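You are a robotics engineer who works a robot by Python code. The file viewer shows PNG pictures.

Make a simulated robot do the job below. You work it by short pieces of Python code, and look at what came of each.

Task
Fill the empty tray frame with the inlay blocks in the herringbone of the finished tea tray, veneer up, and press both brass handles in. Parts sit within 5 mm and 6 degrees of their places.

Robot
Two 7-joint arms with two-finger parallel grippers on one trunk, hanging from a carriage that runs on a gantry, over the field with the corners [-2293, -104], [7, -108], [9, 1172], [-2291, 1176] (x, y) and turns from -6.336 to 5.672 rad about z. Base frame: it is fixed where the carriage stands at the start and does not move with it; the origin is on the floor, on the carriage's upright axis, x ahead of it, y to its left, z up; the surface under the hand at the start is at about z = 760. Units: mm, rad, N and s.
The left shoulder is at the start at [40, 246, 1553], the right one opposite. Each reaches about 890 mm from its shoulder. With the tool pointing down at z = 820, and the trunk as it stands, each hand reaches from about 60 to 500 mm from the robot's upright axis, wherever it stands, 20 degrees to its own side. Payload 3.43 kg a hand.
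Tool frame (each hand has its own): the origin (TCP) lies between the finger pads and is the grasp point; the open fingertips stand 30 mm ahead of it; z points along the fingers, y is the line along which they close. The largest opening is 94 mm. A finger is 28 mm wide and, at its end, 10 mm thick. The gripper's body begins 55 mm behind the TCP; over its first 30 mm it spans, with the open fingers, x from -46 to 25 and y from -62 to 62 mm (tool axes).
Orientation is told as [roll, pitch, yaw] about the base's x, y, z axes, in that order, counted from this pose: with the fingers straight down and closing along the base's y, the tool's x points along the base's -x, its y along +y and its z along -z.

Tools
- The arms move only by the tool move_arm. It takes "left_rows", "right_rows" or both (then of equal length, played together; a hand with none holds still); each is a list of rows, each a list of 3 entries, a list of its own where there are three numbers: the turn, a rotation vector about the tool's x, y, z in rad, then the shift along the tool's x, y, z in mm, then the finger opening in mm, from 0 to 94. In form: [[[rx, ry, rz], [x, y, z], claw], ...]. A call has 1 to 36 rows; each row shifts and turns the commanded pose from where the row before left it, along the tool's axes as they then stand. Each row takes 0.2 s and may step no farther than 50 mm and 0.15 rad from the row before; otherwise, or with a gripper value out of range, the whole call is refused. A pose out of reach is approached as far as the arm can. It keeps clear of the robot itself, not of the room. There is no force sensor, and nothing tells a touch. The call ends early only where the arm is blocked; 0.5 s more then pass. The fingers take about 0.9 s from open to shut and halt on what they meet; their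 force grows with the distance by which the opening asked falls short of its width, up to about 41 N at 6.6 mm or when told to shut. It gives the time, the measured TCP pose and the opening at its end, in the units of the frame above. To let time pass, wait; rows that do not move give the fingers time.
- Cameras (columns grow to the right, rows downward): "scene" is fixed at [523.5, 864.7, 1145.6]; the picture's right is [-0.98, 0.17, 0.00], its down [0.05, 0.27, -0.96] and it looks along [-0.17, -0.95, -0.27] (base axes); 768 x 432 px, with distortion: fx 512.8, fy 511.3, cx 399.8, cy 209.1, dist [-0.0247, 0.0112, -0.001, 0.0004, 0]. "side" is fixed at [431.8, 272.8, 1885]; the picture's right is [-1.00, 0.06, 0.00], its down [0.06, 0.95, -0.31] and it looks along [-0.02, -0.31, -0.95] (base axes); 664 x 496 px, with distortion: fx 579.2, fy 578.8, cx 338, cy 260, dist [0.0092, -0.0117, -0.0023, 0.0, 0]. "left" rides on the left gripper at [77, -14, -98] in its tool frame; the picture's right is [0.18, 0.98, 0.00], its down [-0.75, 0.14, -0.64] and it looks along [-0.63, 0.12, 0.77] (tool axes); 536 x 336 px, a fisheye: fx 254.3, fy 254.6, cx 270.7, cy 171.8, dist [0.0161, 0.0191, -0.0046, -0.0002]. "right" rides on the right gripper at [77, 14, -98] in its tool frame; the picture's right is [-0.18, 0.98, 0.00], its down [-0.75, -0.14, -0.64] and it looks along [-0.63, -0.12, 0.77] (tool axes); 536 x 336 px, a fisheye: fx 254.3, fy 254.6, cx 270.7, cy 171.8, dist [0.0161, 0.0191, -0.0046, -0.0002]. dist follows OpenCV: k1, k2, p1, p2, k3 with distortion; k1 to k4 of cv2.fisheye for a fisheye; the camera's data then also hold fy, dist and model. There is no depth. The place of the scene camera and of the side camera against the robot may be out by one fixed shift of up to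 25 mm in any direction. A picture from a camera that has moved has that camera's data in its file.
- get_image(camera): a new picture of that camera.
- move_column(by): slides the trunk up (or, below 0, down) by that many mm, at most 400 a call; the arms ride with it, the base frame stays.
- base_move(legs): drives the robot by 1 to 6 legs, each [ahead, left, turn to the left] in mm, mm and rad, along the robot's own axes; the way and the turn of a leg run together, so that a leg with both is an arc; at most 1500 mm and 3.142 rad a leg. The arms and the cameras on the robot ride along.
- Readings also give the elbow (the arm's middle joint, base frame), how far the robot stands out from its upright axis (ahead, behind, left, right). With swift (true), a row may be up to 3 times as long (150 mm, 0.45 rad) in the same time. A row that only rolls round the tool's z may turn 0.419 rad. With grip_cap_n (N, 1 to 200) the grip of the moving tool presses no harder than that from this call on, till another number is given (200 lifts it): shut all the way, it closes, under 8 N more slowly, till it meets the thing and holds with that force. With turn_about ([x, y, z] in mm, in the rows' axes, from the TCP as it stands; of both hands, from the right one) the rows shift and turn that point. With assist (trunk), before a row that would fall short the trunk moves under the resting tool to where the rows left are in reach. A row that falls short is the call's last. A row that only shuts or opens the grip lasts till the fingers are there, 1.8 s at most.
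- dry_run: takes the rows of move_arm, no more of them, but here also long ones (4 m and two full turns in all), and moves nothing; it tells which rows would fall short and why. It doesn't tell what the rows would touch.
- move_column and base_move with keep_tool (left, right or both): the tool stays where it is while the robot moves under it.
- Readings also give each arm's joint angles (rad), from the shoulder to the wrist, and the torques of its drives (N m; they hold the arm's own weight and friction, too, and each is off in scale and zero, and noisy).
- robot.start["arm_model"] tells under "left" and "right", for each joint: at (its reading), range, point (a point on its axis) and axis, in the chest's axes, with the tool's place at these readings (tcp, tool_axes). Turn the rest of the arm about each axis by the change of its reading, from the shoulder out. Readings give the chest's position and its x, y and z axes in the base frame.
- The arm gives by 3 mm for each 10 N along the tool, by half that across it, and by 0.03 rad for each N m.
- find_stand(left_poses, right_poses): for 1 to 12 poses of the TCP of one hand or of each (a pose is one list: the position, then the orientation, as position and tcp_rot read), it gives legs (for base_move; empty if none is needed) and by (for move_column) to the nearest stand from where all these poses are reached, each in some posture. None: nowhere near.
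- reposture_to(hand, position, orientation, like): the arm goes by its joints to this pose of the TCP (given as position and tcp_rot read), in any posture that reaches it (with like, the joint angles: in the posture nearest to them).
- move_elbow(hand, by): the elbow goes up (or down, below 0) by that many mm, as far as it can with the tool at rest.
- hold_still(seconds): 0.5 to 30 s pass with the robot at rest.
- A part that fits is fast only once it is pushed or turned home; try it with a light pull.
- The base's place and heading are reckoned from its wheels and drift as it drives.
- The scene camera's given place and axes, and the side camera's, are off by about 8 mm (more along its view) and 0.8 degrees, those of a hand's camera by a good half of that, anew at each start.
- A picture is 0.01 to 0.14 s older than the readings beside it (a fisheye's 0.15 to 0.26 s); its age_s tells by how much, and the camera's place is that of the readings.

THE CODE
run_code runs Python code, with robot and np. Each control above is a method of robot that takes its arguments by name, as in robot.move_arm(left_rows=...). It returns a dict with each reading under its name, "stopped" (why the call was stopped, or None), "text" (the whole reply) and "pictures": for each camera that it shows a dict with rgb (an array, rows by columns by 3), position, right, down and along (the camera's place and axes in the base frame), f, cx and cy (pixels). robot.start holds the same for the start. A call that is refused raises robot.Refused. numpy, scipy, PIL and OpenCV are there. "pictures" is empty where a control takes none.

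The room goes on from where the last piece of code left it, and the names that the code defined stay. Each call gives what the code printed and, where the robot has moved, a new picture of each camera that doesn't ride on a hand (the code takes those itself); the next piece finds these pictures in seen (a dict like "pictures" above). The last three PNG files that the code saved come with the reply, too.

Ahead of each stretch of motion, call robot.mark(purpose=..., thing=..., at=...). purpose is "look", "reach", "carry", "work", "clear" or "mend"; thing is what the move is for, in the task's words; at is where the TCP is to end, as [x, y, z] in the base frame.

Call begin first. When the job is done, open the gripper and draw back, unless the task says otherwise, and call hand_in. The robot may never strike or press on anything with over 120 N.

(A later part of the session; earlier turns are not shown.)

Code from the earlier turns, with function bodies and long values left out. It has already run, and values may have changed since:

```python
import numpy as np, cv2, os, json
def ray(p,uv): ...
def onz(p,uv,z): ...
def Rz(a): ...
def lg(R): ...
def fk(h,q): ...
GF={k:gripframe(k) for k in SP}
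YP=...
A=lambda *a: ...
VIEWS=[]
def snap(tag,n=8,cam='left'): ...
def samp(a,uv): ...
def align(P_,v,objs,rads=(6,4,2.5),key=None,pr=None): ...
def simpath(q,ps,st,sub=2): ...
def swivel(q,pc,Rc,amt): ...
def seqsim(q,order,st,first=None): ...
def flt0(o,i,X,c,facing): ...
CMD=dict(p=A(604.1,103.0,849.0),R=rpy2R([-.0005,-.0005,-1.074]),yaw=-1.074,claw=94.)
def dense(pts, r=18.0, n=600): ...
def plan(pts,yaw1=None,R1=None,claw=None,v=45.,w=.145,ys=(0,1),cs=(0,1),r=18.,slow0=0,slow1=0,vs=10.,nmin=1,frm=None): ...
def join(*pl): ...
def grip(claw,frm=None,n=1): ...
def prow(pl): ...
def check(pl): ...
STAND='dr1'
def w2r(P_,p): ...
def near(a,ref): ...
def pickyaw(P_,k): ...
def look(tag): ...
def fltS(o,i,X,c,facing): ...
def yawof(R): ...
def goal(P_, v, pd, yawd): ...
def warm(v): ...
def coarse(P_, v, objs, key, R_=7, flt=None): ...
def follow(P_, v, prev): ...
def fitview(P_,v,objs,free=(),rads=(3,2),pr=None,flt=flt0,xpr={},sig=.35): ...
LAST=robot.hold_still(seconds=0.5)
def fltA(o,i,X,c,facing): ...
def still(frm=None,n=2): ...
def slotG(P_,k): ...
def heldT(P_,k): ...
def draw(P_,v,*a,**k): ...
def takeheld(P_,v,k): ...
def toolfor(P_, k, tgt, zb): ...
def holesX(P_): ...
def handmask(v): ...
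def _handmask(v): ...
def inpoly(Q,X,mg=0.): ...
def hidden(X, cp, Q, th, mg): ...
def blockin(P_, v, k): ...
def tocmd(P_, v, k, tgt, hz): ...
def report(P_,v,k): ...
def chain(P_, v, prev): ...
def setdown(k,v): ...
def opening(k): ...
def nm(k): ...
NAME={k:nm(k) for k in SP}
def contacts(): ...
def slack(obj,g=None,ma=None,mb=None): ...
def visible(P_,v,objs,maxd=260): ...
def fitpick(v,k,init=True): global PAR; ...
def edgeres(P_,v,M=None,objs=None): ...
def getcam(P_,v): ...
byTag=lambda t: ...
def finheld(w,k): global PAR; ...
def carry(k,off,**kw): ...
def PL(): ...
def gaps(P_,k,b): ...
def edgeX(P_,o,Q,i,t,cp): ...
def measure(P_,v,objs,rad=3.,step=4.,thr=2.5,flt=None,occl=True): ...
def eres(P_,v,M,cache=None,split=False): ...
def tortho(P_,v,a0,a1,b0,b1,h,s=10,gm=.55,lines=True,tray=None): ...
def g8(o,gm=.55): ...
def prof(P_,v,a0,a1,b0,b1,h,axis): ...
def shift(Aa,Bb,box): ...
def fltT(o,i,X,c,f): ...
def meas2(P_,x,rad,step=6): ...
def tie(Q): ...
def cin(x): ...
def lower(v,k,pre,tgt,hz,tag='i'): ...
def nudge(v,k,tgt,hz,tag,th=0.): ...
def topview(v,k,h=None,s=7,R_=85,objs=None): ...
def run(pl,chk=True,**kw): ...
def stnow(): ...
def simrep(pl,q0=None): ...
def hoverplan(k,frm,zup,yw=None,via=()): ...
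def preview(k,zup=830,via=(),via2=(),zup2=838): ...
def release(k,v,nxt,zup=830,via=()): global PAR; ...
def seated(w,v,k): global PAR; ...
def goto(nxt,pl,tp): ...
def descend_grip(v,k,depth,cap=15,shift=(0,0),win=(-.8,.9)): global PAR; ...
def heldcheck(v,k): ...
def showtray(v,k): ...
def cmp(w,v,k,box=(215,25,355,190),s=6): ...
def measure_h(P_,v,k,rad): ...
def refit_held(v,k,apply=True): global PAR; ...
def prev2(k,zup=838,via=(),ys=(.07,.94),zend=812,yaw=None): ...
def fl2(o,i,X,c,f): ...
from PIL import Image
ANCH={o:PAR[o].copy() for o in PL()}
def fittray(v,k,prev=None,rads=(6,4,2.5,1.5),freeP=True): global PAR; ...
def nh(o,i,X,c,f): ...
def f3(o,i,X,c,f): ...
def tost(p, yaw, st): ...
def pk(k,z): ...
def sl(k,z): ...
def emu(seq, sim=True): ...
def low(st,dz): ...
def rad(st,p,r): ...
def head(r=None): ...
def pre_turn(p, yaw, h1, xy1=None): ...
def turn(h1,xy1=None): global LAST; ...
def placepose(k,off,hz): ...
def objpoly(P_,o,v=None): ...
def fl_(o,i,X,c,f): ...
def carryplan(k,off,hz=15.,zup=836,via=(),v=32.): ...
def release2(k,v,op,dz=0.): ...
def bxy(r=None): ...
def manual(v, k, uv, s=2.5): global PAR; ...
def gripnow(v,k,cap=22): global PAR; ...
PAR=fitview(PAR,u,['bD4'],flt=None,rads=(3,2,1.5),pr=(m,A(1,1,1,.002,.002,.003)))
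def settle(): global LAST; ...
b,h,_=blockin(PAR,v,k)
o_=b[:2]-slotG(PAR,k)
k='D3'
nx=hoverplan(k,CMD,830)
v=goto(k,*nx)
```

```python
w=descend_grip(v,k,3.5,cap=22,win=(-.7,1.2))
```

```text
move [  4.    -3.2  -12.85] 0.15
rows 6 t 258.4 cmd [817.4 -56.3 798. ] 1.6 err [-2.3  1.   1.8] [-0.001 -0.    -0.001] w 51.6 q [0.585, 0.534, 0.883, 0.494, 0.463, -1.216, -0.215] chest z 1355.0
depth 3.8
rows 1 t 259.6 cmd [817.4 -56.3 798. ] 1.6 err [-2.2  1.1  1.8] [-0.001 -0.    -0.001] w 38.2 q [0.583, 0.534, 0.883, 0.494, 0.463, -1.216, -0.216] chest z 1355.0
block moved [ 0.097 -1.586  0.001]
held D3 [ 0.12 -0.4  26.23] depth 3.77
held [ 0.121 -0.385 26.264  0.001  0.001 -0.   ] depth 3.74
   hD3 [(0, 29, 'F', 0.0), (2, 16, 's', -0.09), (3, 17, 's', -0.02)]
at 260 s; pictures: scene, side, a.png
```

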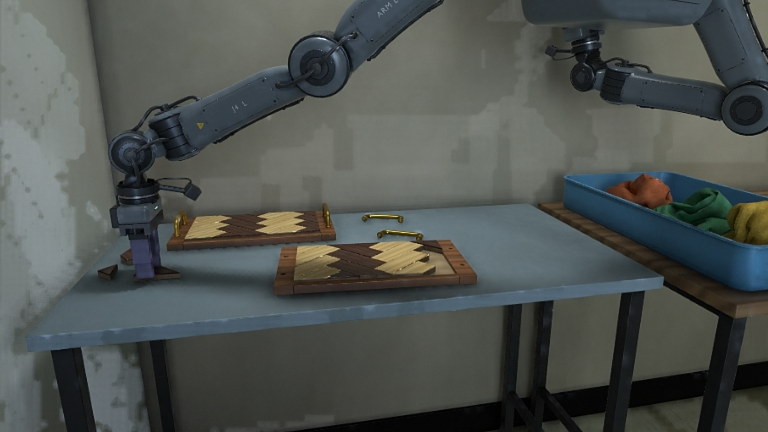

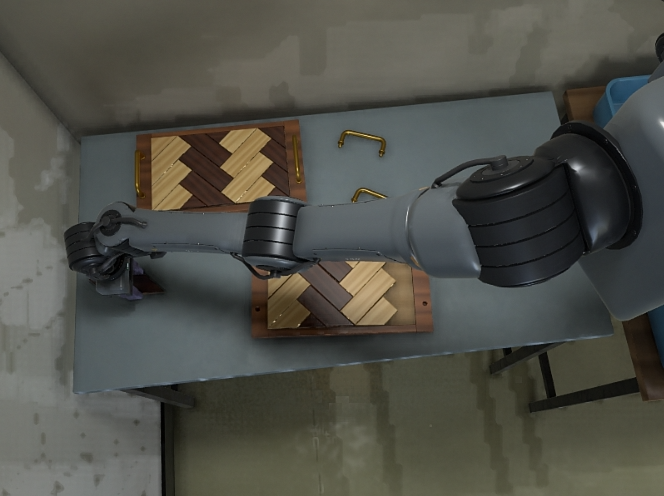

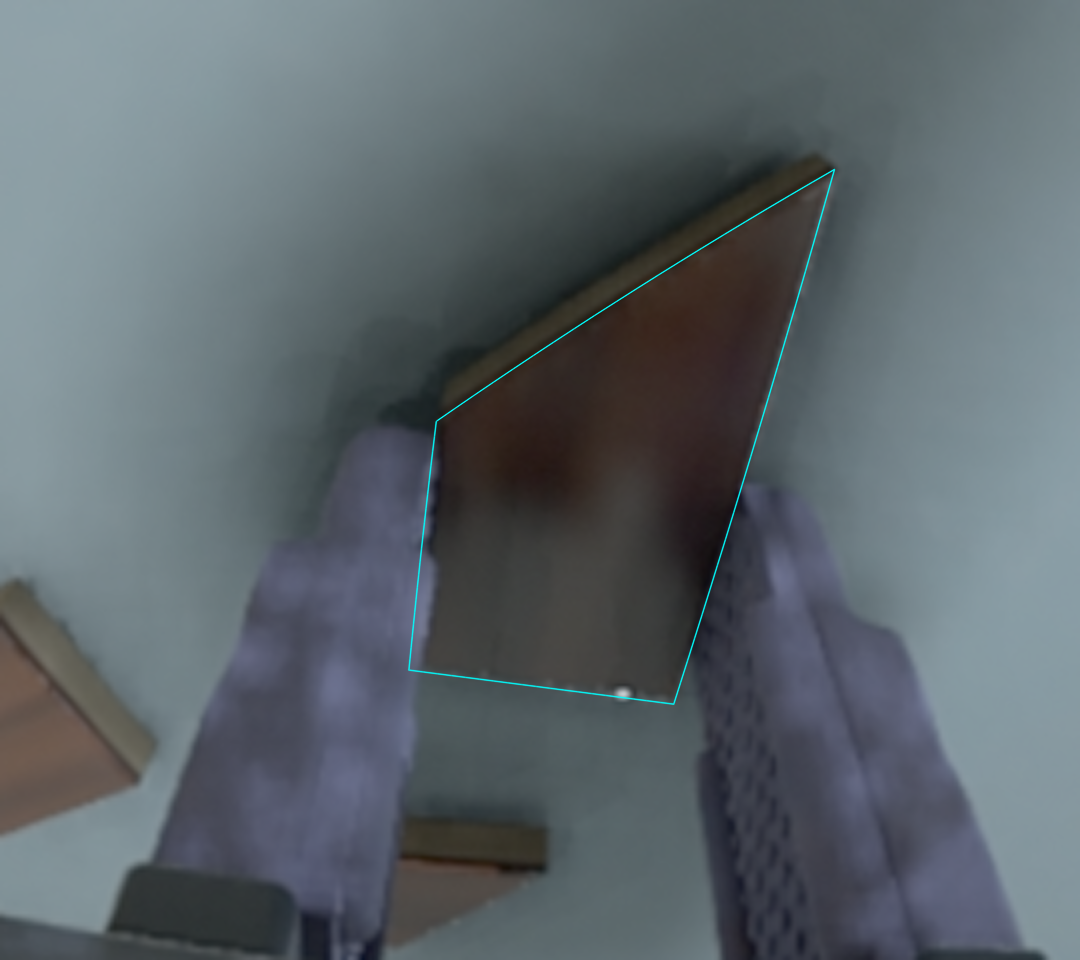

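```python
CMD['p']=CMD['p']+A(-2.3,2.3,.8)
tp,yw=placepose(k,A(.5,-.5),15.5)
pl=plan([np.r_[CMD['p'][:2]+A(-3,0),834],np.r_[tp[:2],834],tp],yw,ys=(.07,.92),slow0=8,slow1=5,vs=7,v=30,r=[16,12]); pl=join(pl,still(pl['end'],3)); t=check(pl); print(t,len(pl['ps']),simrep(pl))
if 'every row' in t:
    robot.mark(purpose='carry',thing=NAME[k],at=[float(x) for x in tp-[0,0,11]])
    run(pl,chk=False); v=look(k+'h'); fittray(v,k); heldcheck(v,k); showtray(v,k)
```

```text
every row is in reach 27 J1 -0.69 J2 -0.06 J3 -0.27..0.88 J4 0.53..2.22 J5 0.48..0.83 J6 -1.71 J7 -0.52..-0.17 err 0 elbow r 244 end [-0.69  0.12 -0.26  2.19  0.82 -1.46 -0.18]
rows 26 t 264.9 cmd [298.2 -54.4 825.4] -46.6 err [-0.2 -1.1  1. ] [-0.006 -0.001 -0.   ] w 38.2 q [-0.702, 0.105, -0.241, 2.201, 0.757, -1.459, -0.138] chest z 1353.7
D3h sd [0.0412, 0.1645, 0.0791, 0.0014, 0.0007, 0.0005]
   in [(3, 28, 's', -0.18)]
   inb [(2, 9, 's', 0.0)]
   out [(0, 23, 's', 0.16), (1, 7, 's', -0.97), (2, 72, 's', 0.03), (3, 44, 'F', -0.04)]
   pD9 [(1, 5, 's', 0.24), (2, 7, 's', 0.14)]
   pD8 [(1, 5, 's', -0.29), (2, 8, 's', -0.33), (3, 11, 's', 0.05)]
   pD5 [(2, 4, 's', 0.01)]
   pL4 [(0, 14, 's', 0.04)]
   pL3 [(0, 1, 's', -0.07)]
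   pL2 [(3, 12, 'F', -0.08)]
   pL1 [(0, 16, 's', -0.02), (1, 13, 'F', 0.01), (2, 16, 'F', -0.03)]
   pD4 [(1, 2, 's', 0.01)]
   placed {'pD9': [3.08, 0.42, 0.0], 'pD8': [2.23, 0.51, 0.52], 'pD5': [1.5, -0.76, 0.03], 'pL4': [2.01, -1.09, 0.04], 'pL3': [3.19, 0.19, 0.54], 'pL2': [3.13, -1.13, -0.04], 'pL1': [3.88, 0.89, -0.83], 'pD4': [-1.5, -0.59, 0.18]}
D3 off slot [ 0.58 -2.3 ] deg -0.12 h 15.94 tilt [0.0027 0.0011] | tool-cmd [ 0.09 -1.78  0.43]
   gaps {'-a': [2.13, 2.25], 'D4': [1.16, 0.95], 'L2': [3.41, 3.36], 'L3': [1.43, 0.97]}
   hD3 [(0, 29, 'F', -0.29), (2, 16, 's', -0.21), (3, 17, 's', 0.04)]
at 265 s; pictures: scene, side, a.png
```

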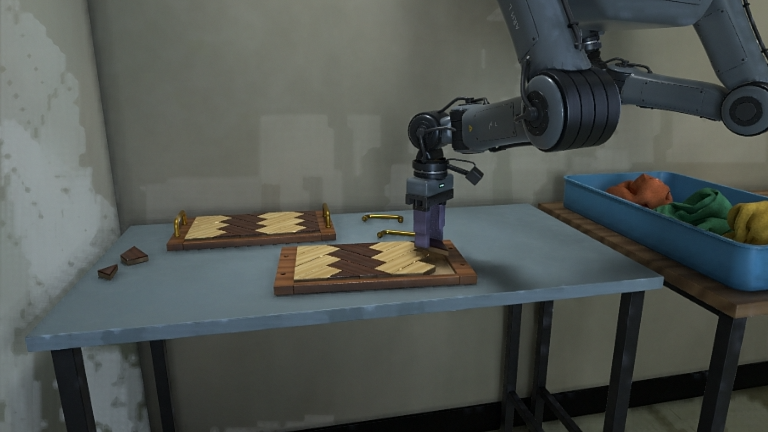

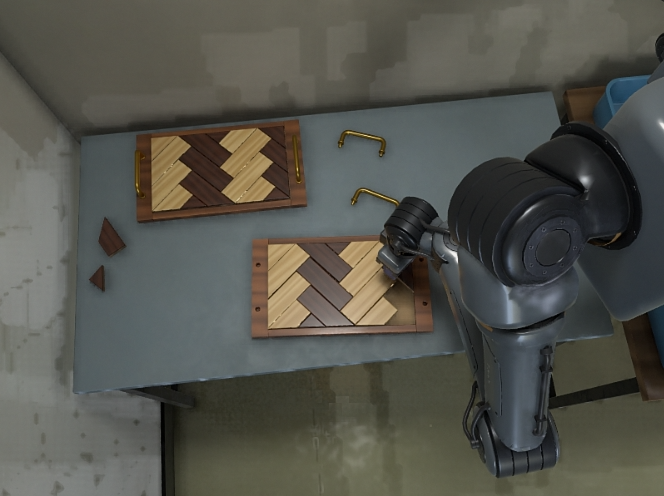

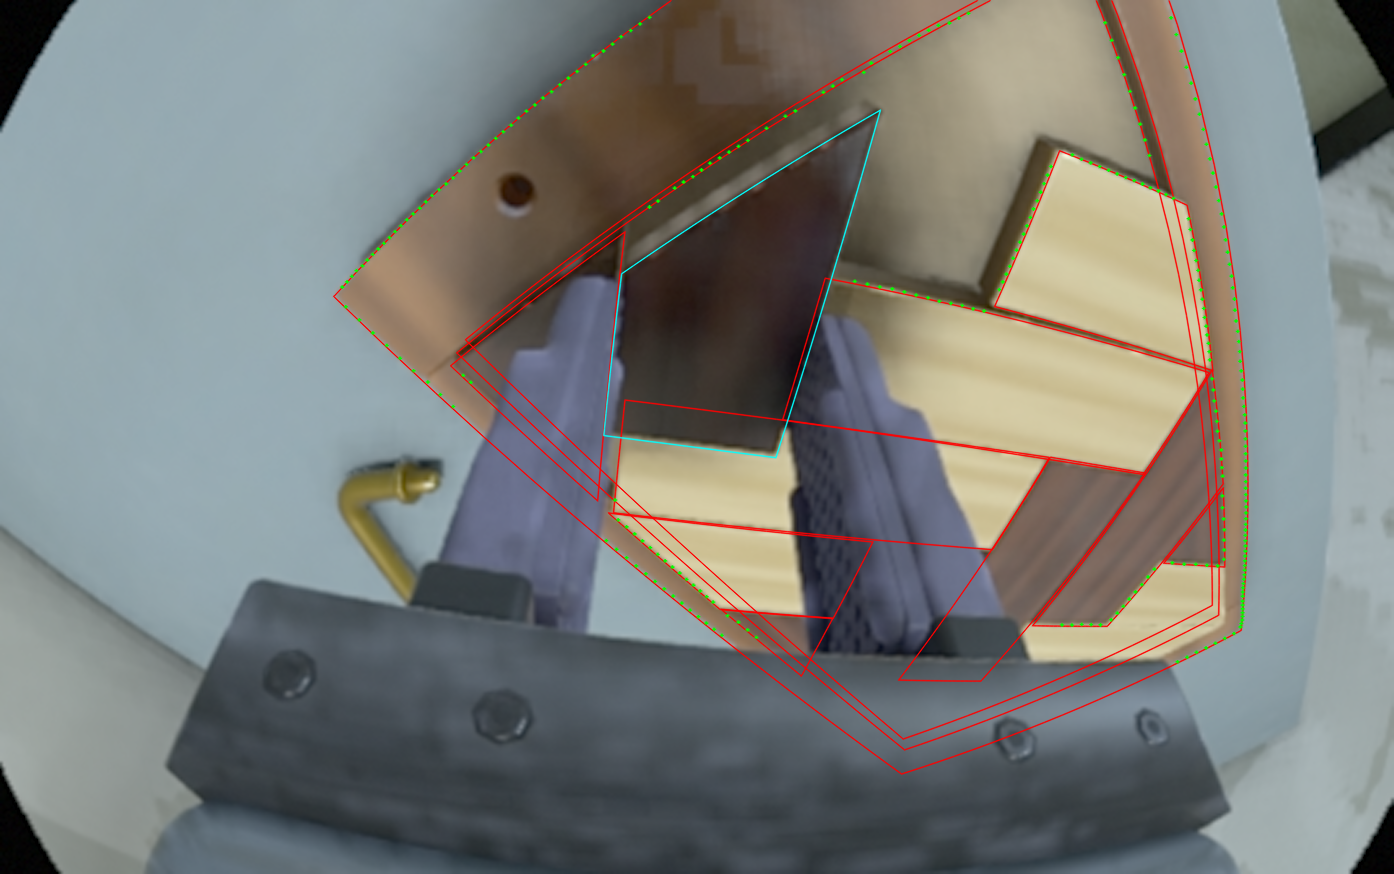

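```python
v=lower(v,k,A(.4,-.7),A(.2,-1.7),4.4); heldcheck(v,k); showtray(v,k)
```

```text
move [ -0.36   0.61 -11.54] 0.12
rows 9 t 266.8 cmd [297.9 -53.8 813.8] -46.5 err [ 1.1 -1.3  0.2] [-0.006 -0.001 -0.002] w 38.2 q [-0.705, 0.033, -0.19, 2.166, 0.726, -1.422, -0.188] chest z 1353.7
D3i sd [0.0358, 0.1439, 0.0676, 0.0013, 0.0006, 0.0005]
   in [(3, 23, 's', -0.09)]
   inb [(2, 10, 's', -0.01)]
   out [(0, 19, 's', 0.14), (1, 7, 's', -1.52), (2, 75, 's', 0.03), (3, 47, 's', -0.02)]
   pD9 [(1, 5, 's', 0.26), (2, 7, 's', 0.07)]
   pD8 [(1, 4, 's', -0.49), (2, 9, 's', -0.3), (3, 11, 's', 0.07)]
   pL4 [(0, 14, 's', 0.03), (1, 7, 's', -0.21)]
   pL2 [(1, 1, 's', 0.02), (3, 13, 'F', -0.01)]
   pL1 [(0, 16, 's', -0.0), (1, 13, 'F', -0.01), (2, 17, 'F', -0.02)]
   pD4 [(1, 3, 's', 0.0)]
   placed {'pD9': [3.04, 0.36, -0.05], 'pD8': [2.14, 0.48, 0.56], 'pL4': [1.9, -1.11, 0.06], 'pL2': [3.13, -1.13, -0.03], 'pL1': [3.87, 0.85, -0.81], 'pD4': [-1.5, -0.63, 0.18]}
D3 off slot [ 2.24 -1.5 ] deg -0.08 h 4.79 tilt [0.0027 0.0007] | tool-cmd [ 2.13 -1.64  0.83]
   gaps {'-a': [3.8, 3.87], 'D4': [2.92, 2.74], 'L2': [1.66, 1.62], 'L3': [0.81, 0.38]}
   hD3 [(0, 28, 'F', -0.15), (2, 16, 's', -0.08), (3, 17, 's', 0.09)]
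at 267 s; pictures: scene, side, a.png
```

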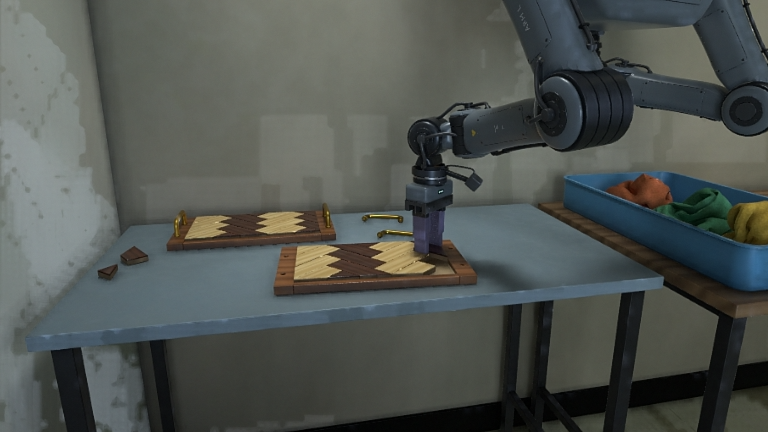

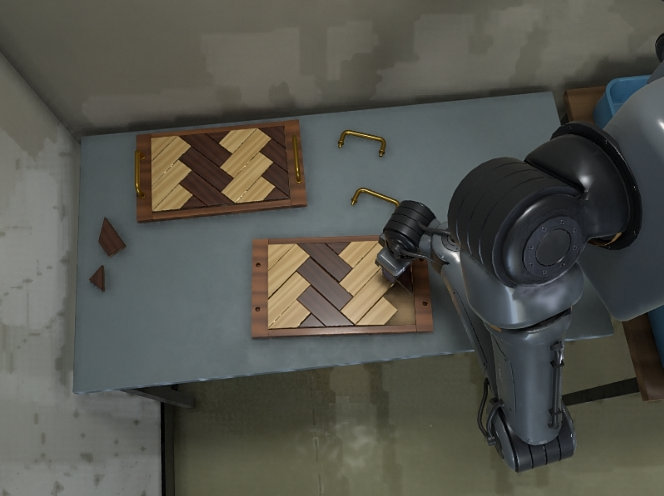

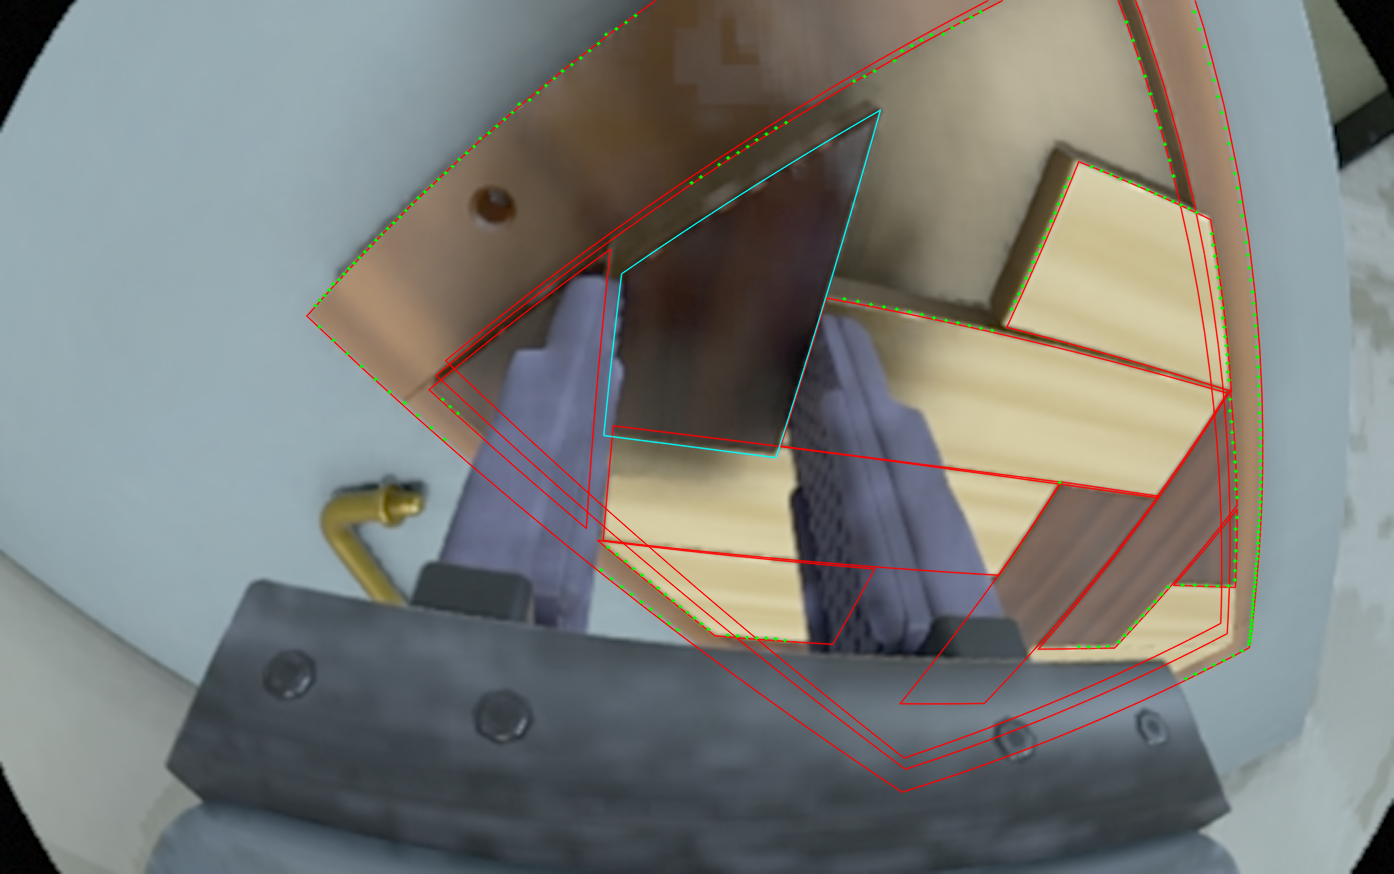

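```python
v=nudge(v,k,A(0.0,-1.4),4.3,'j'); heldcheck(v,k)
b,h,_=blockin(PAR,v,k); o_=b[:2]-slotG(PAR,k)
if 3.4<h<5.8 and o_[0]>-1.5 and o_.sum()<0.2: w=release2(k,v,52.)
else: showtray(v,k)
```

```text
move [-2.24  0.16 -0.49] 0.08
rows 5 t 267.9 cmd [295.6 -53.6 813.3] -46.4 err [ 0.3 -0.7  0.4] [-0.006 -0.001 -0.004] w 38.2 q [-0.707, 0.037, -0.197, 2.166, 0.73, -1.421, -0.183] chest z 1353.7
D3j sd [0.0376, 0.144, 0.0698, 0.0013, 0.0007, 0.0005]
   in [(3, 12, 's', 0.06)]
   inb [(2, 10, 's', -0.04)]
   out [(0, 17, 's', 0.06), (1, 7, 's', -1.67), (2, 74, 's', 0.05), (3, 49, 'F', 0.04)]
   pD9 [(1, 5, 's', -0.03), (2, 7, 's', 0.02)]
   pD8 [(2, 8, 's', -0.4), (3, 10, 's', 0.1)]
   pL4 [(0, 14, 's', 0.02), (1, 4, 's', 0.06)]
   pL3 [(0, 1, 's', 0.05)]
   pL2 [(1, 1, 's', 0.12), (3, 13, 'F', -0.02)]
   pL1 [(0, 16, 's', -0.02), (1, 13, 'F', 0.01), (2, 17, 'F', -0.03)]
   pD4 [(1, 2, 's', 0.02)]
   placed {'pD9': [2.79, 0.4, 0.04], 'pD8': [2.4, 0.35, 0.42], 'pL4': [2.05, -1.03, 0.03], 'pL3': [3.03, 0.03, 0.5], 'pL2': [3.16, -1.16, -0.08], 'pL1': [3.85, 0.83, -0.76], 'pD4': [-1.5, -0.63, 0.18]}
D3 off slot [ 0.26 -1.1 ] deg -0.05 h 4.51 tilt [0.0033 0.0004] | tool-cmd [ 2.42 -1.36  1.03]
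   gaps {'-a': [1.82, 1.87], 'D4': [1.8, 1.64], 'L2': [2.74, 2.76], 'L3': [2.44, 2.06]}
   hD3 [(0, 29, 'F', -0.21), (2, 16, 's', -0.03), (3, 17, 's', 0.14)]
rows 1 t 268.8 cmd [295.6 -53.6 813.3] -46.4 err [ 0.5 -1.1  0.3] [ 0.001 -0.001 -0.004] w 51.9 q [-0.702, 0.056, -0.211, 2.164, 0.74, -1.429, -0.169] chest z 1353.7
seated D3 [ 0.22 -1.47] -0.22 moved [-0.037 -0.378 -0.003]
   pD3 [(0, 26, 'F', -0.01), (3, 18, 's', -0.01)]
   gaps {'-a': [1.78, 1.98], 'D4': [1.56, 1.28], 'L2': [3.1, 3.01], 'L3': [2.26, 1.76]}
at 269 s; pictures: scene, side, a.png
```

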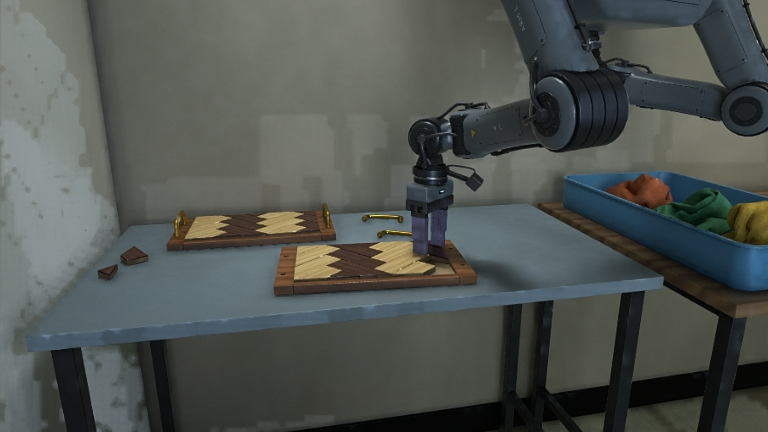

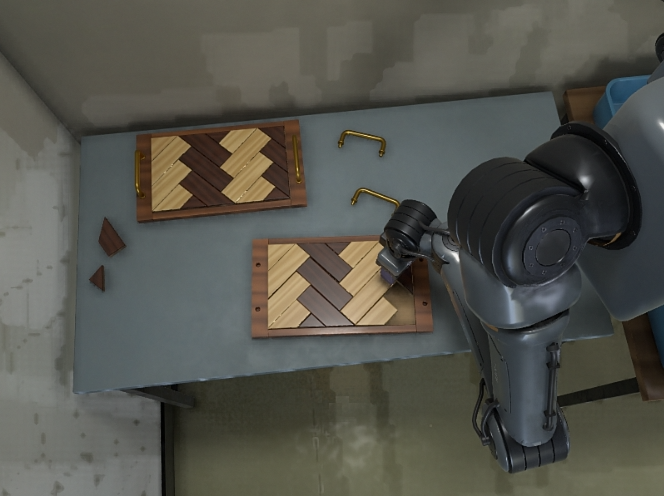

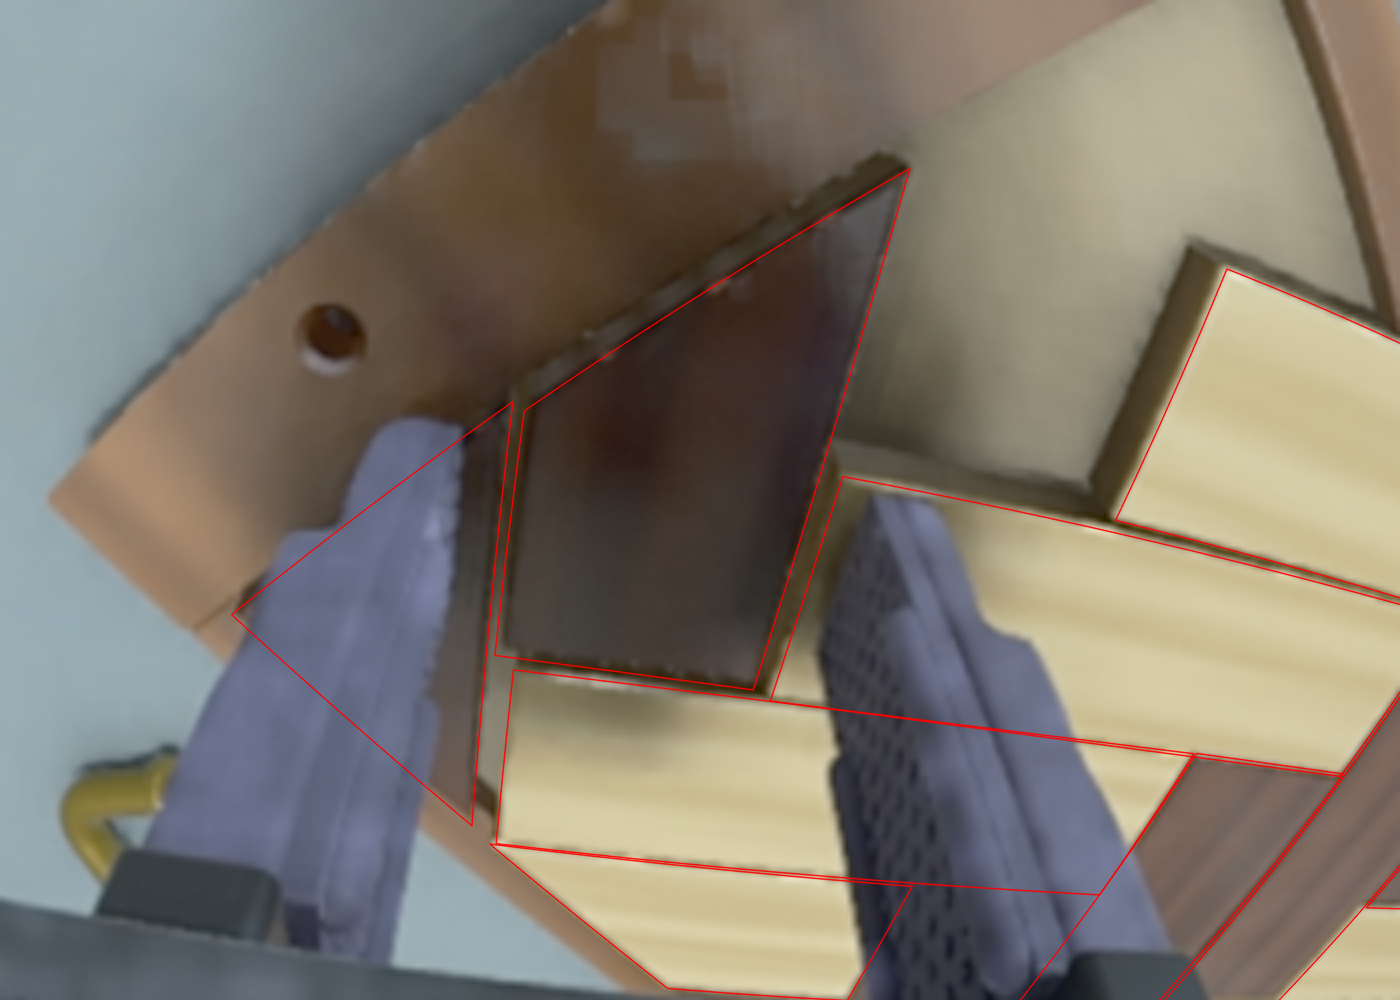

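```python
sd=snap('SDw',cam='side'); sc_=snap('SCw',cam='scene')
def enh(a,box,s,gm=.6,gain=1.3):
    x=a[box[1]:box[3],box[0]:box[2]]; x=np.clip((x/255)**gm*255*gain-40,0,255).astype(np.uint8); return Image.fromarray(x).resize((x.shape[1]*s,x.shape[0]*s),Image.BICUBIC)
enh(sd['rgbf'],(0,0,220,496),3).save('a.png'); enh(sc_['rgbf'],(0,0,220,432),3).save('b.png')
```

```text
at 269 s; pictures: a.png, b.png
```

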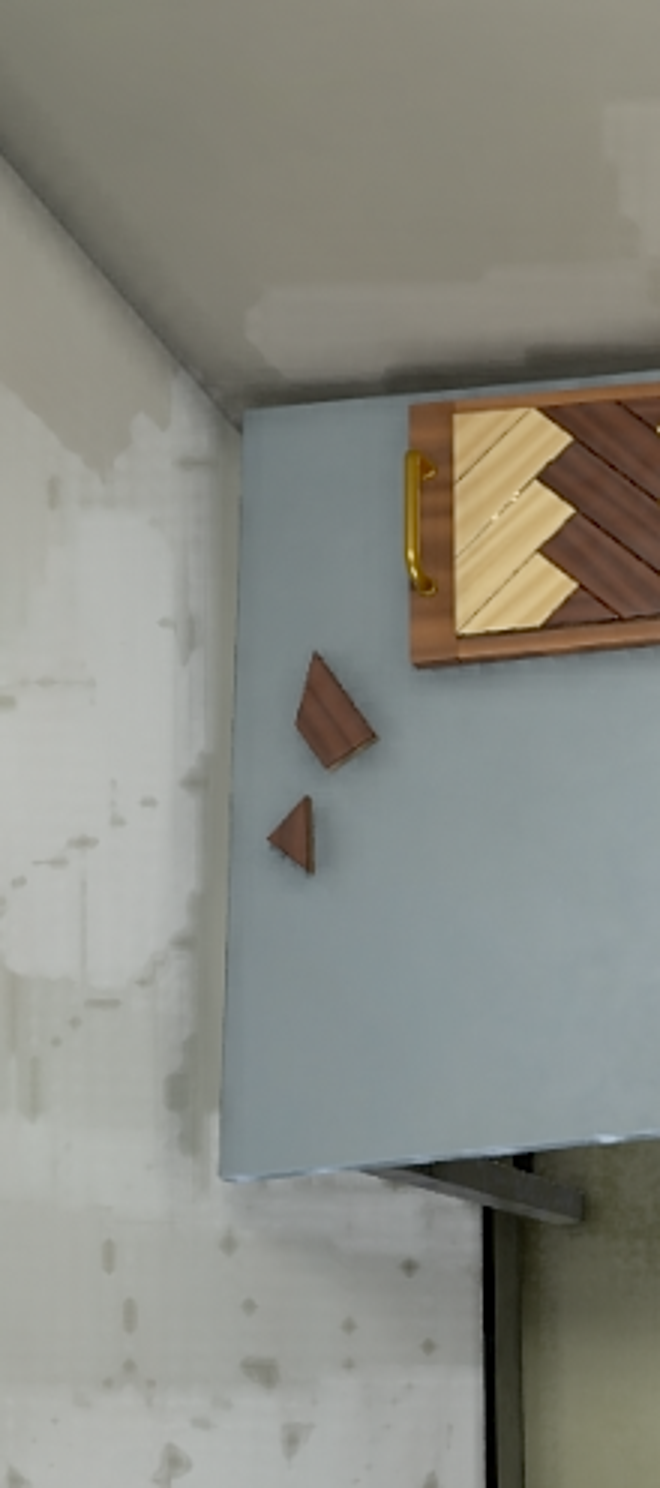

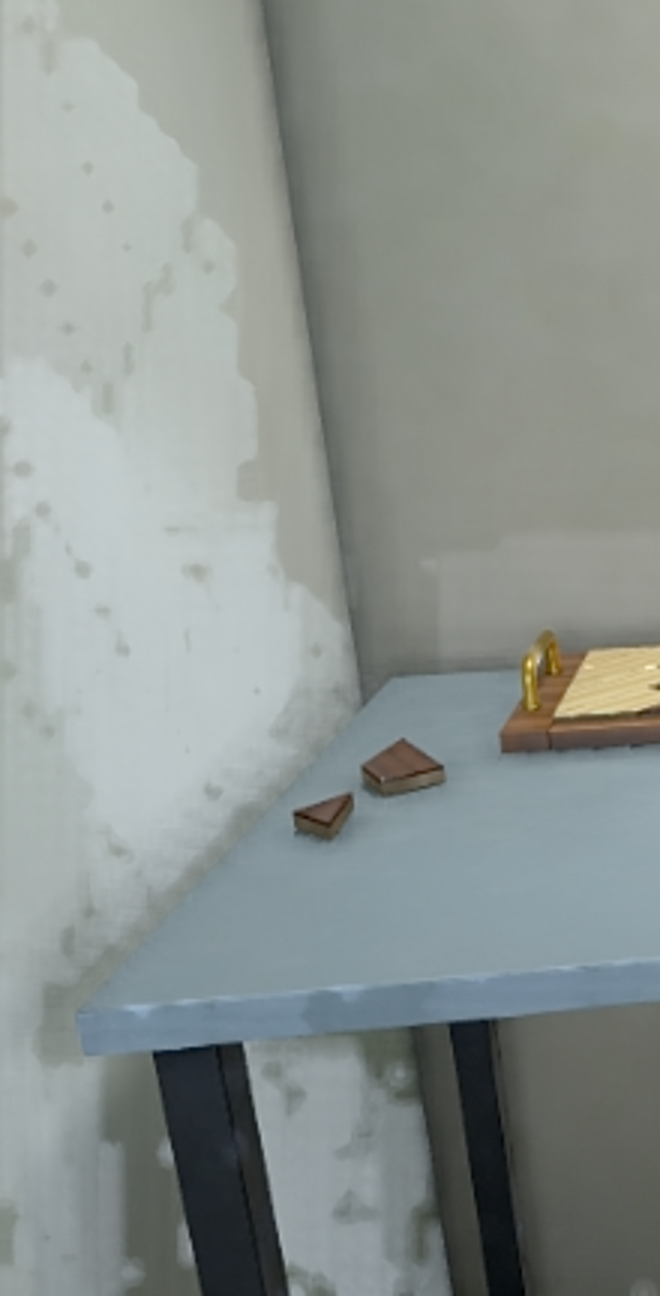

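```python
cs=getcam(PAR,sd); cc=getcam(PAR,sc_)
def px(*a): return np.array(a,float).reshape(-1,2)/3-1/3
def vline(c,uv):
    r=ray(c,uv)[:,:2]; r/=np.linalg.norm(r,axis=1)[:,None]; return c['position'][:2],r
p1_,r1=vline(cs,px(0,152,120,290,240,431)); p2_,r2=vline(cc,px(262,0,312,360,360,703,413,1030,452,1296))
print(np.degrees(np.arctan2(r1[:,1],r1[:,0])),np.degrees(np.arctan2(r2[:,1],r2[:,0])))
t_=np.linalg.solve(np.c_[r1.mean(0),-r2.mean(0)],p2_-p1_); print('corner',p1_+r1.mean(0)*t_[0])
print('skirting foot',onz(cs,px(520,1225,524,1488),0).round(0))
print('table corners',onz(cs,px(245,410,220,1178),761.8).round(0),onz(cc,px(392,677,78,1012),761.8).round(0))
for z in (80,100,120): print(z,onz(cs,px(483,1210,486,1488),z).round(0).tolist())
print(PAR['bD2'],PAR['bD1'])
```

```text
[-51.71983474 -51.8061942  -51.81812146] [-70.33037727 -70.30126008 -70.2433951  -70.36359728 -70.30168308]
corner [ 984.55000926 -421.99608368]
skirting foot [[947. 123.   0.]
 [936. 380.   0.]]
table corners [[ 949. -397.  762.]
 [ 924.  146.  762.]] [[ 949. -393.  762.]
 [ 923.  150.  762.]]
80 [[962.0, 113.0, 80.0], [951.0, 373.0, 80.0]]
100 [[956.0, 114.0, 100.0], [945.0, 372.0, 100.0]]
120 [[950.0, 116.0, 120.0], [939.0, 371.0, 120.0]]
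[ 868.10863499 -146.35312831    2.95865371] [893.65192531 -71.2334452    1.67065787]
at 269 s; pictures: none, as the robot has not moved
```

```python
enh(sc_['rgbf'],(500,20,768,340),4,gm=.7,gain=1.2).save('a.png')
sdm=byTag('SDn') if callable(byTag) else byTag['SDn']
enh(sdm['rgbf'],(540,0,664,420),4,gm=.7,gain=1.2).save('b.png')
print([ (u['tag'],u['cam']) for u in VIEWS if u['cam']!='left'])
```

```text
[('a1side', 'side'), ('sc0', 'scene'), ('L8scene', 'scene'), ('L8scene2', 'scene'), ('L8scene3', 'scene'), ('sd2', 'side'), ('sc4', 'scene'), ('sd3', 'side'), ('sd4', 'side'), ('sc5', 'scene'), ('SDm', 'side'), ('SCm', 'scene'), ('SDn', 'side'), ('SCn', 'scene'), ('SDw', 'side'), ('SCw', 'scene')]
at 269 s; pictures: a.png, b.png
```

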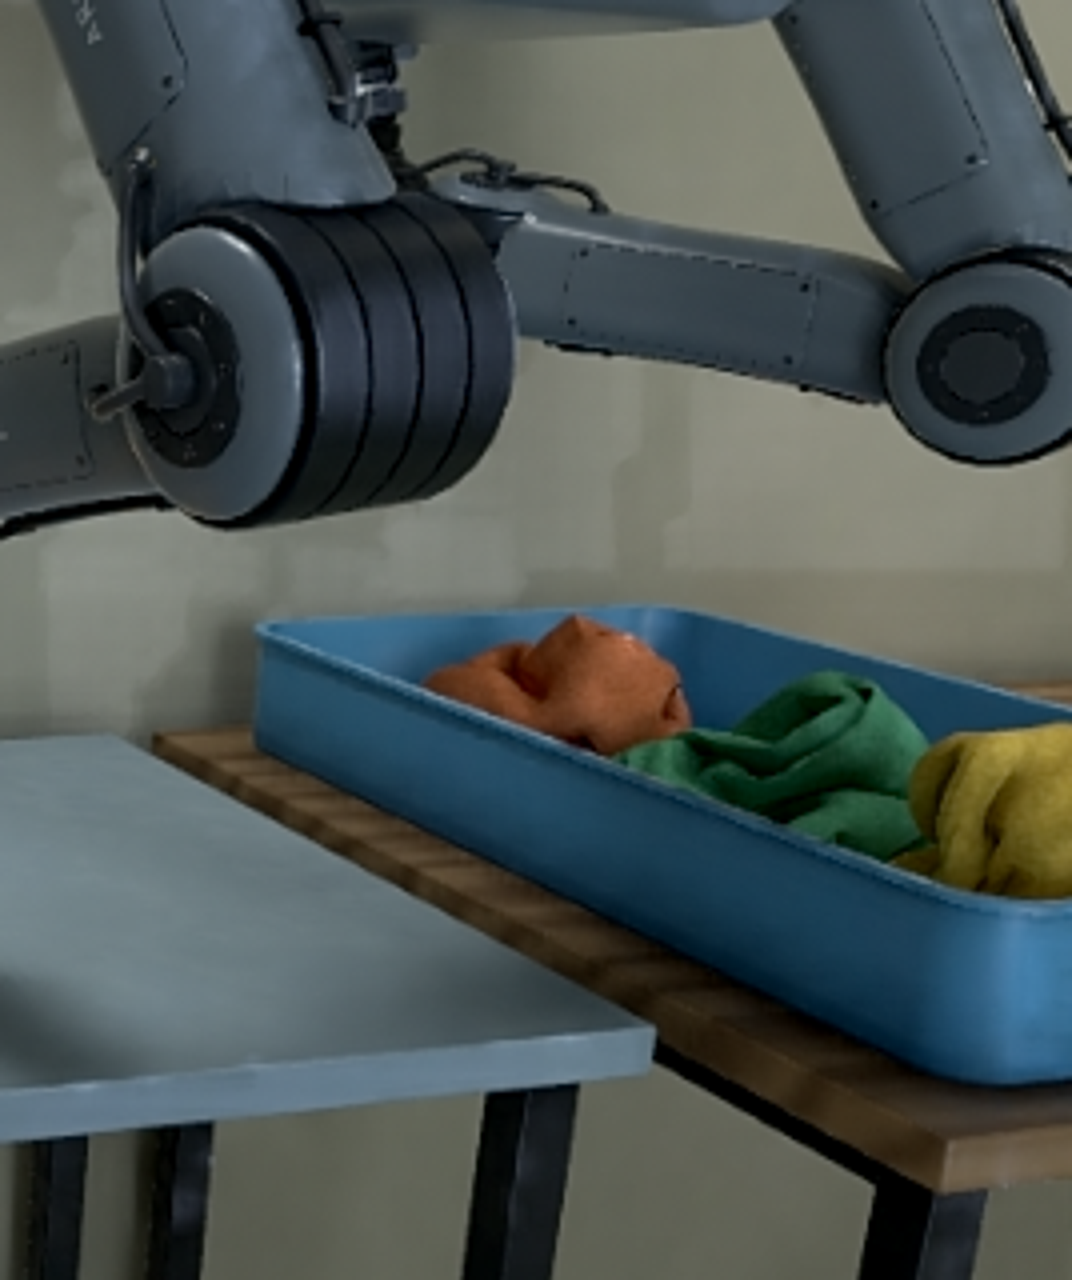

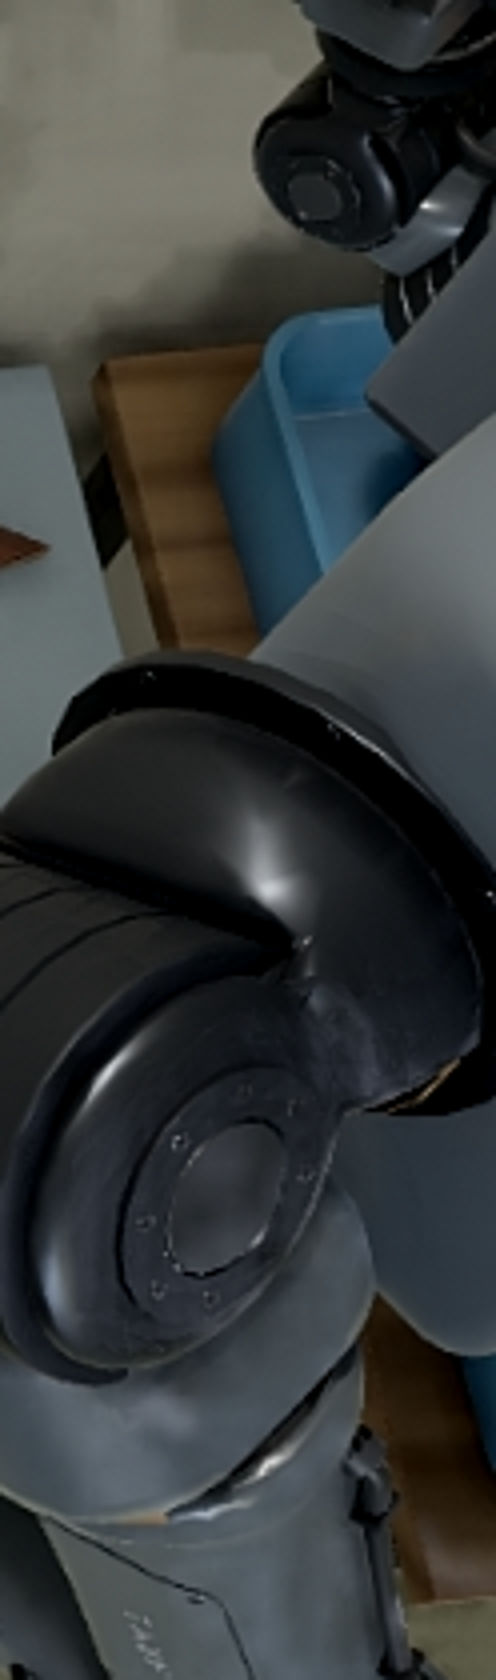

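```python
def tri2(c1,u1,c2,u2):
    r1=ray(c1,np.array([u1],float))[0]; r2=ray(c2,np.array([u2],float))[0]; t=np.linalg.lstsq(np.c_[r1,-r2],c2['position']-c1['position'],rcond=None)[0]
    a_=c1['position']+r1*t[0]; b_=c2['position']+r2*t[1]; return (a_+b_)/2,np.linalg.norm(a_-b_)
S=lambda x,y:(500+x/4,20+y/4); D_=lambda x,y:(540+x/4,y/4)
print('rim corner',tri2(cc,S(258,625),cs,D_(275,325)))
print('table corner far',tri2(cc,S(152,735),cs,D_(105,360)),'near',tri2(cc,S(945,1140),cs,D_(415,1597)))
for z in (840,860): print(z,'near rim',onz(cc,np.array([S(980,900),S(1070,905),S(660,605)]),z).round(0).tolist())
print('bin foot',onz(cc,np.array([S(970,1080),S(1070,1080)]),757).round(0).tolist())
for nm,uv in dict(yellow=S(1050,725),green=S(830,672),orange=S(578,615),elbow=S(990,464)).items():
    r=ray(cc,np.array([uv]))[0]; print(nm,[(cc['position']+r*(x-cc['position'][0])/r[0]).round(0).tolist() for x in (-250,-300,-350,-400)])
print(LAST['right_elbow'],LAST['chest position'])
```

```text
rim corner (array([-165.35539583, -407.44258028,  843.06073205]), np.float64(1.093353485347537))
table corner far (array([-115.9311563 , -449.79594427,  756.33555446]), np.float64(1.900688967951575)) near (array([-139.35264396,  226.7017766 ,  760.70995314]), np.float64(6.492017272266042))
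840 near rim [[-198.0, 169.0, 840.0], [-231.0, 181.0, 840.0], [-504.0, -444.0, 840.0]]
860 near rim [[-147.0, 218.0, 860.0], [-177.0, 229.0, 860.0], [-432.0, -352.0, 860.0]]
bin foot [[-209.0, 171.0, 757.0], [-252.0, 178.0, 757.0]]
yellow [[-250.0, 136.0, 906.0], [-300.0, 89.0, 892.0], [-350.0, 42.0, 878.0], [-400.0, -5.0, 864.0]]
green [[-250.0, 9.0, 901.0], [-300.0, -47.0, 887.0], [-350.0, -102.0, 872.0], [-400.0, -158.0, 858.0]]
orange [[-250.0, -188.0, 891.0], [-300.0, -256.0, 876.0], [-350.0, -324.0, 861.0], [-400.0, -393.0, 846.0]]
elbow [[-250.0, 80.0, 1013.0], [-300.0, 30.0, 1006.0], [-350.0, -21.0, 999.0], [-400.0, -72.0, 991.0]]
[-306.6, 30.7, 1060.4] [7.4, 23.1, 1353.7]
at 269 s; pictures: none, as the robot has not moved
```

```python
qR=np.array(LAST['right_joint angles']); st=stnow(); Rc=Rz(head()); ch=np.array(LAST['chest position'])
pR,RR,ptsR,_=fk('right',qR); print(pR.round(0),ptsR[3].round(0),ptsR[5].round(0),(Rc@pR+ch).round(0),LAST['right_position'])
q2=qR+A(-.26,0,0,0,0,.26,0); p2,R2_,pts2,_=fk('right',q2); print(p2.round(0),pts2[3].round(0),pts2[5].round(0),lg(RR.T@R2_).round(3))
dR=RR.T@(p2-pR); print(dR.round(1))
def rrows(n,m=6):
    return [[[0,0,0],(dR/m if i<m else dR*0).tolist(),94.] for i in range(n)]
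print(robot.dry_run(right_rows=rrows(6))['text'])
k='D2'; YP[k]=(-55,135); STQ=(7,24.6,-1.41,1354.); STP=(7,24.6,-.95,1354.)
up=('lift',stnow(),[np.r_[CMD['p'][:2],832]],np.degrees(CMD['yaw']))
for yp in [(-55,135,96,0)]:
  emu([up,('D2 pick',STQ,[np.r_[rad(STQ,pk('D2',0),400),832],pk('D2',922),pk('D2',910)],yp[0]),
 ('D2 back',STQ,[pk('D2',940),np.r_[rad(STQ,pk('D2',0),400),832]],yp[0]),('D2 place',STP,[sl('D2',832),sl('D2',813)],yp[1]),
 ('D1 pick',STQ,[sl('D4',832),np.r_[rad(STQ,pk('D1',0),400),832],pk('D1',935),pk('D1',922)],yp[2]),('D1 back',STQ,[pk('D1',950),np.r_[rad(STQ,pk('D1',0),400),832]],yp[2]),('D1 place',STP,[sl('D1',832),sl('D1',813)],yp[3])]); print()
```

```text
[ 264. -232.  -54.] [-124. -290. -295.] [ 232. -257. -240.] [-107. -309. 1300.] [-105.3, -307.8, 1300.1]
[ 196. -236.  -95.] [-195. -290. -242.] [ 164. -257. -281.] [ 0.025 -0.003  0.032]
[-60.1   6.  -51.8]
every row is in reach
lift      n 2 J1 -0.71 J2 0.15 J4 2.22 J5 0.78 J6 -1.48 J7 -0.11..-0.11 e0 [-0.71  0.15 -0.27  2.22  0.78 -1.48 -0.11] 1 ok
D2 pick   n 16 J1 -0.72 J2 -0.24 J4 0.61 J5 0.75 J6 -1.71 J7 -1.08..-0.23 e0 [ 0.51  0.75  0.92  0.61  0.31 -1.48 -0.97] 4 ok
D2 back   n 9 J1 -0.03 J2 0.07 J4 0.69 J5 0.57 J6 -1.73 J7 -1.09..-0.99 e0 [-0.03  0.07  0.98  1.63  0.57 -1.68 -1.09] 7 ok
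D2 place  n 24 J1 -0.56 J2 -0.06 J4 1.69 J5 1.45 J6 -1.71 J7 -1.07..2.45 e0 [-0.55  0.08 -0.38  2.09  1.4  -1.44  2.27] 10 ok
D1 pick   n 18 J1 -0.65 J2 -0.14 J4 0.44 J5 1.41 J6 -1.74 J7 1.16..2.25 e0 [ 0.53  0.88  1.02  0.44  0.52 -1.41  1.34] 13 ok
D1 back   n 9 J1 -0.06 J2 0.16 J4 0.54 J5 1.11 J6 -1.76 J7 1.01..1.28 e0 [-0.06  0.16  0.97  1.54  1.11 -1.72  1.01] 16 ok
D1 place  n 19 J1 -0.81 J2 -0.32 J4 1.61 J5 1.14 J6 -1.74 J7 0.29..1.03 e0 [-0.8  -0.07 -0.09  2.2   0.61 -1.37  0.36] 19 ('18', " meet the robot's body", '83.0')
at 269 s; pictures: scene, side
```

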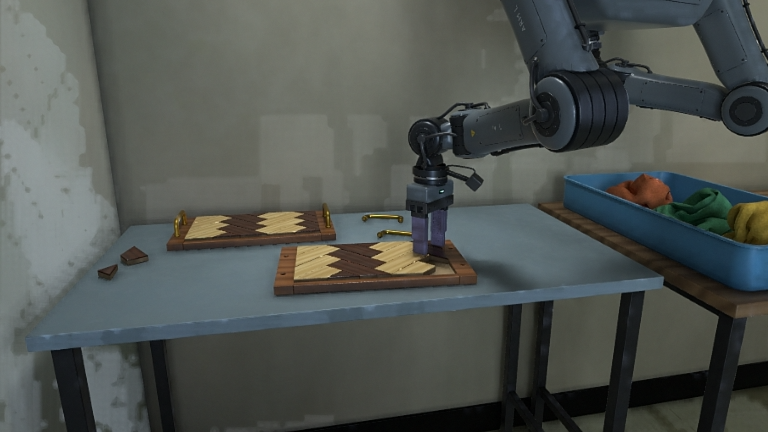

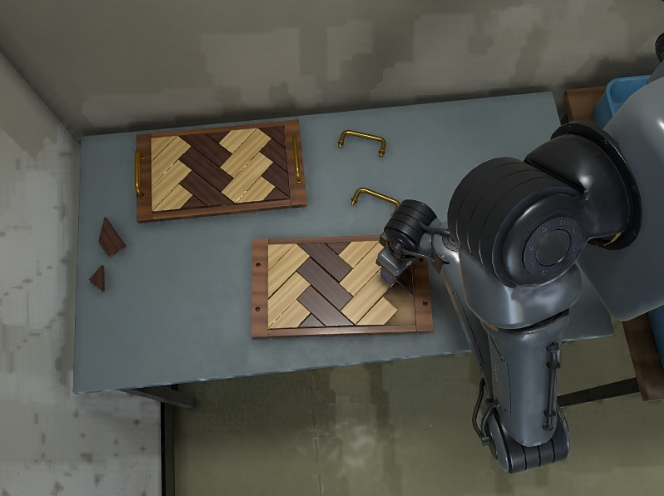

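```python
q2=qR+A(-.22,0,0,.06,0,.16,0); p2,R2_,pts2,_=fk('right',q2); print(p2.round(0),pts2[3].round(0),pts2[5].round(0)); dR=RR.T@(p2-pR)
mid,ym=pre_turn(A(545,-125,832),np.radians(-55),-1.41); print(mid,np.degrees(ym))
pl=plan([np.r_[CMD['p'][:2],832],mid],ym,ys=(.1,1),slow0=3,vs=8,r=14); rows=prow(pl); rr=rrows(len(rows))
t=robot.dry_run(left_rows=rows,right_rows=rr)['text']; print(t,len(rows))
if 'every row' in t and 'short' not in t:
    robot.mark(purpose='reach',thing=NAME[k],at=[float(x) for x in pk(k,800.)])
    LAST=robot.move_arm(left_rows=rows,right_rows=rr); CMD.update(pl['end']); print(LAST['stopped'],LAST['right_joint angles'],LAST['right_elbow'],np.array(LAST['left_position'])-CMD['p'])
    turn(-1.41)
    tp=pk(k,925.); yw=pickyaw(PAR,k)-PAR[STAND][2]
    pl=plan([np.r_[rad(stnow(),tp,420),834],tp],yw,r=80,slow1=10,vs=15); print(simrep(pl)); run(pl); print(LAST['right_elbow'])
```

```text
[ 208. -233.  -68.] [-185. -290. -252.] [ 176. -255. -254.]
[564.57746105   0.72485986 832.        ] -41.89763920335852
every row is in reach 9
None [-0.826, 0.143, 0.021, 2.477, -0.035, 1.314, -0.045] [-335.8, 82.2, 1103.6] [ 1.82253895 -0.72485986 -0.7       ]
base [7.6, 24.9, -1.405] -1.4107 t 272.1 stopped None cmd [ 544.8 -125.6  832. ] -55.0 err [ 0.1 -0.4 -1. ] chest [7.0, 22.9, 1353.8]
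J1 -0.14 J2 -0.05 J3 0.78..1.00 J4 0.68..1.81 J5 0.32..0.58 J6 -1.70 J7 -1.05..-0.91 err 0 elbow r 252 end [ 0.5   0.74  0.91  0.68  0.32 -1.54 -0.98]
rows 10 t 274.6 cmd [ 867.6 -145.9  925. ] -55.4 err [ 1.1  0.4 -3.4] [ 0.001  0.001 -0.002] w 51.9 q [0.489, 0.747, 0.922, 0.663, 0.272, -1.529, -0.944] chest z 1353.8
[-313.4, 159.4, 1104.5]
at 275 s; pictures: scene, side
```

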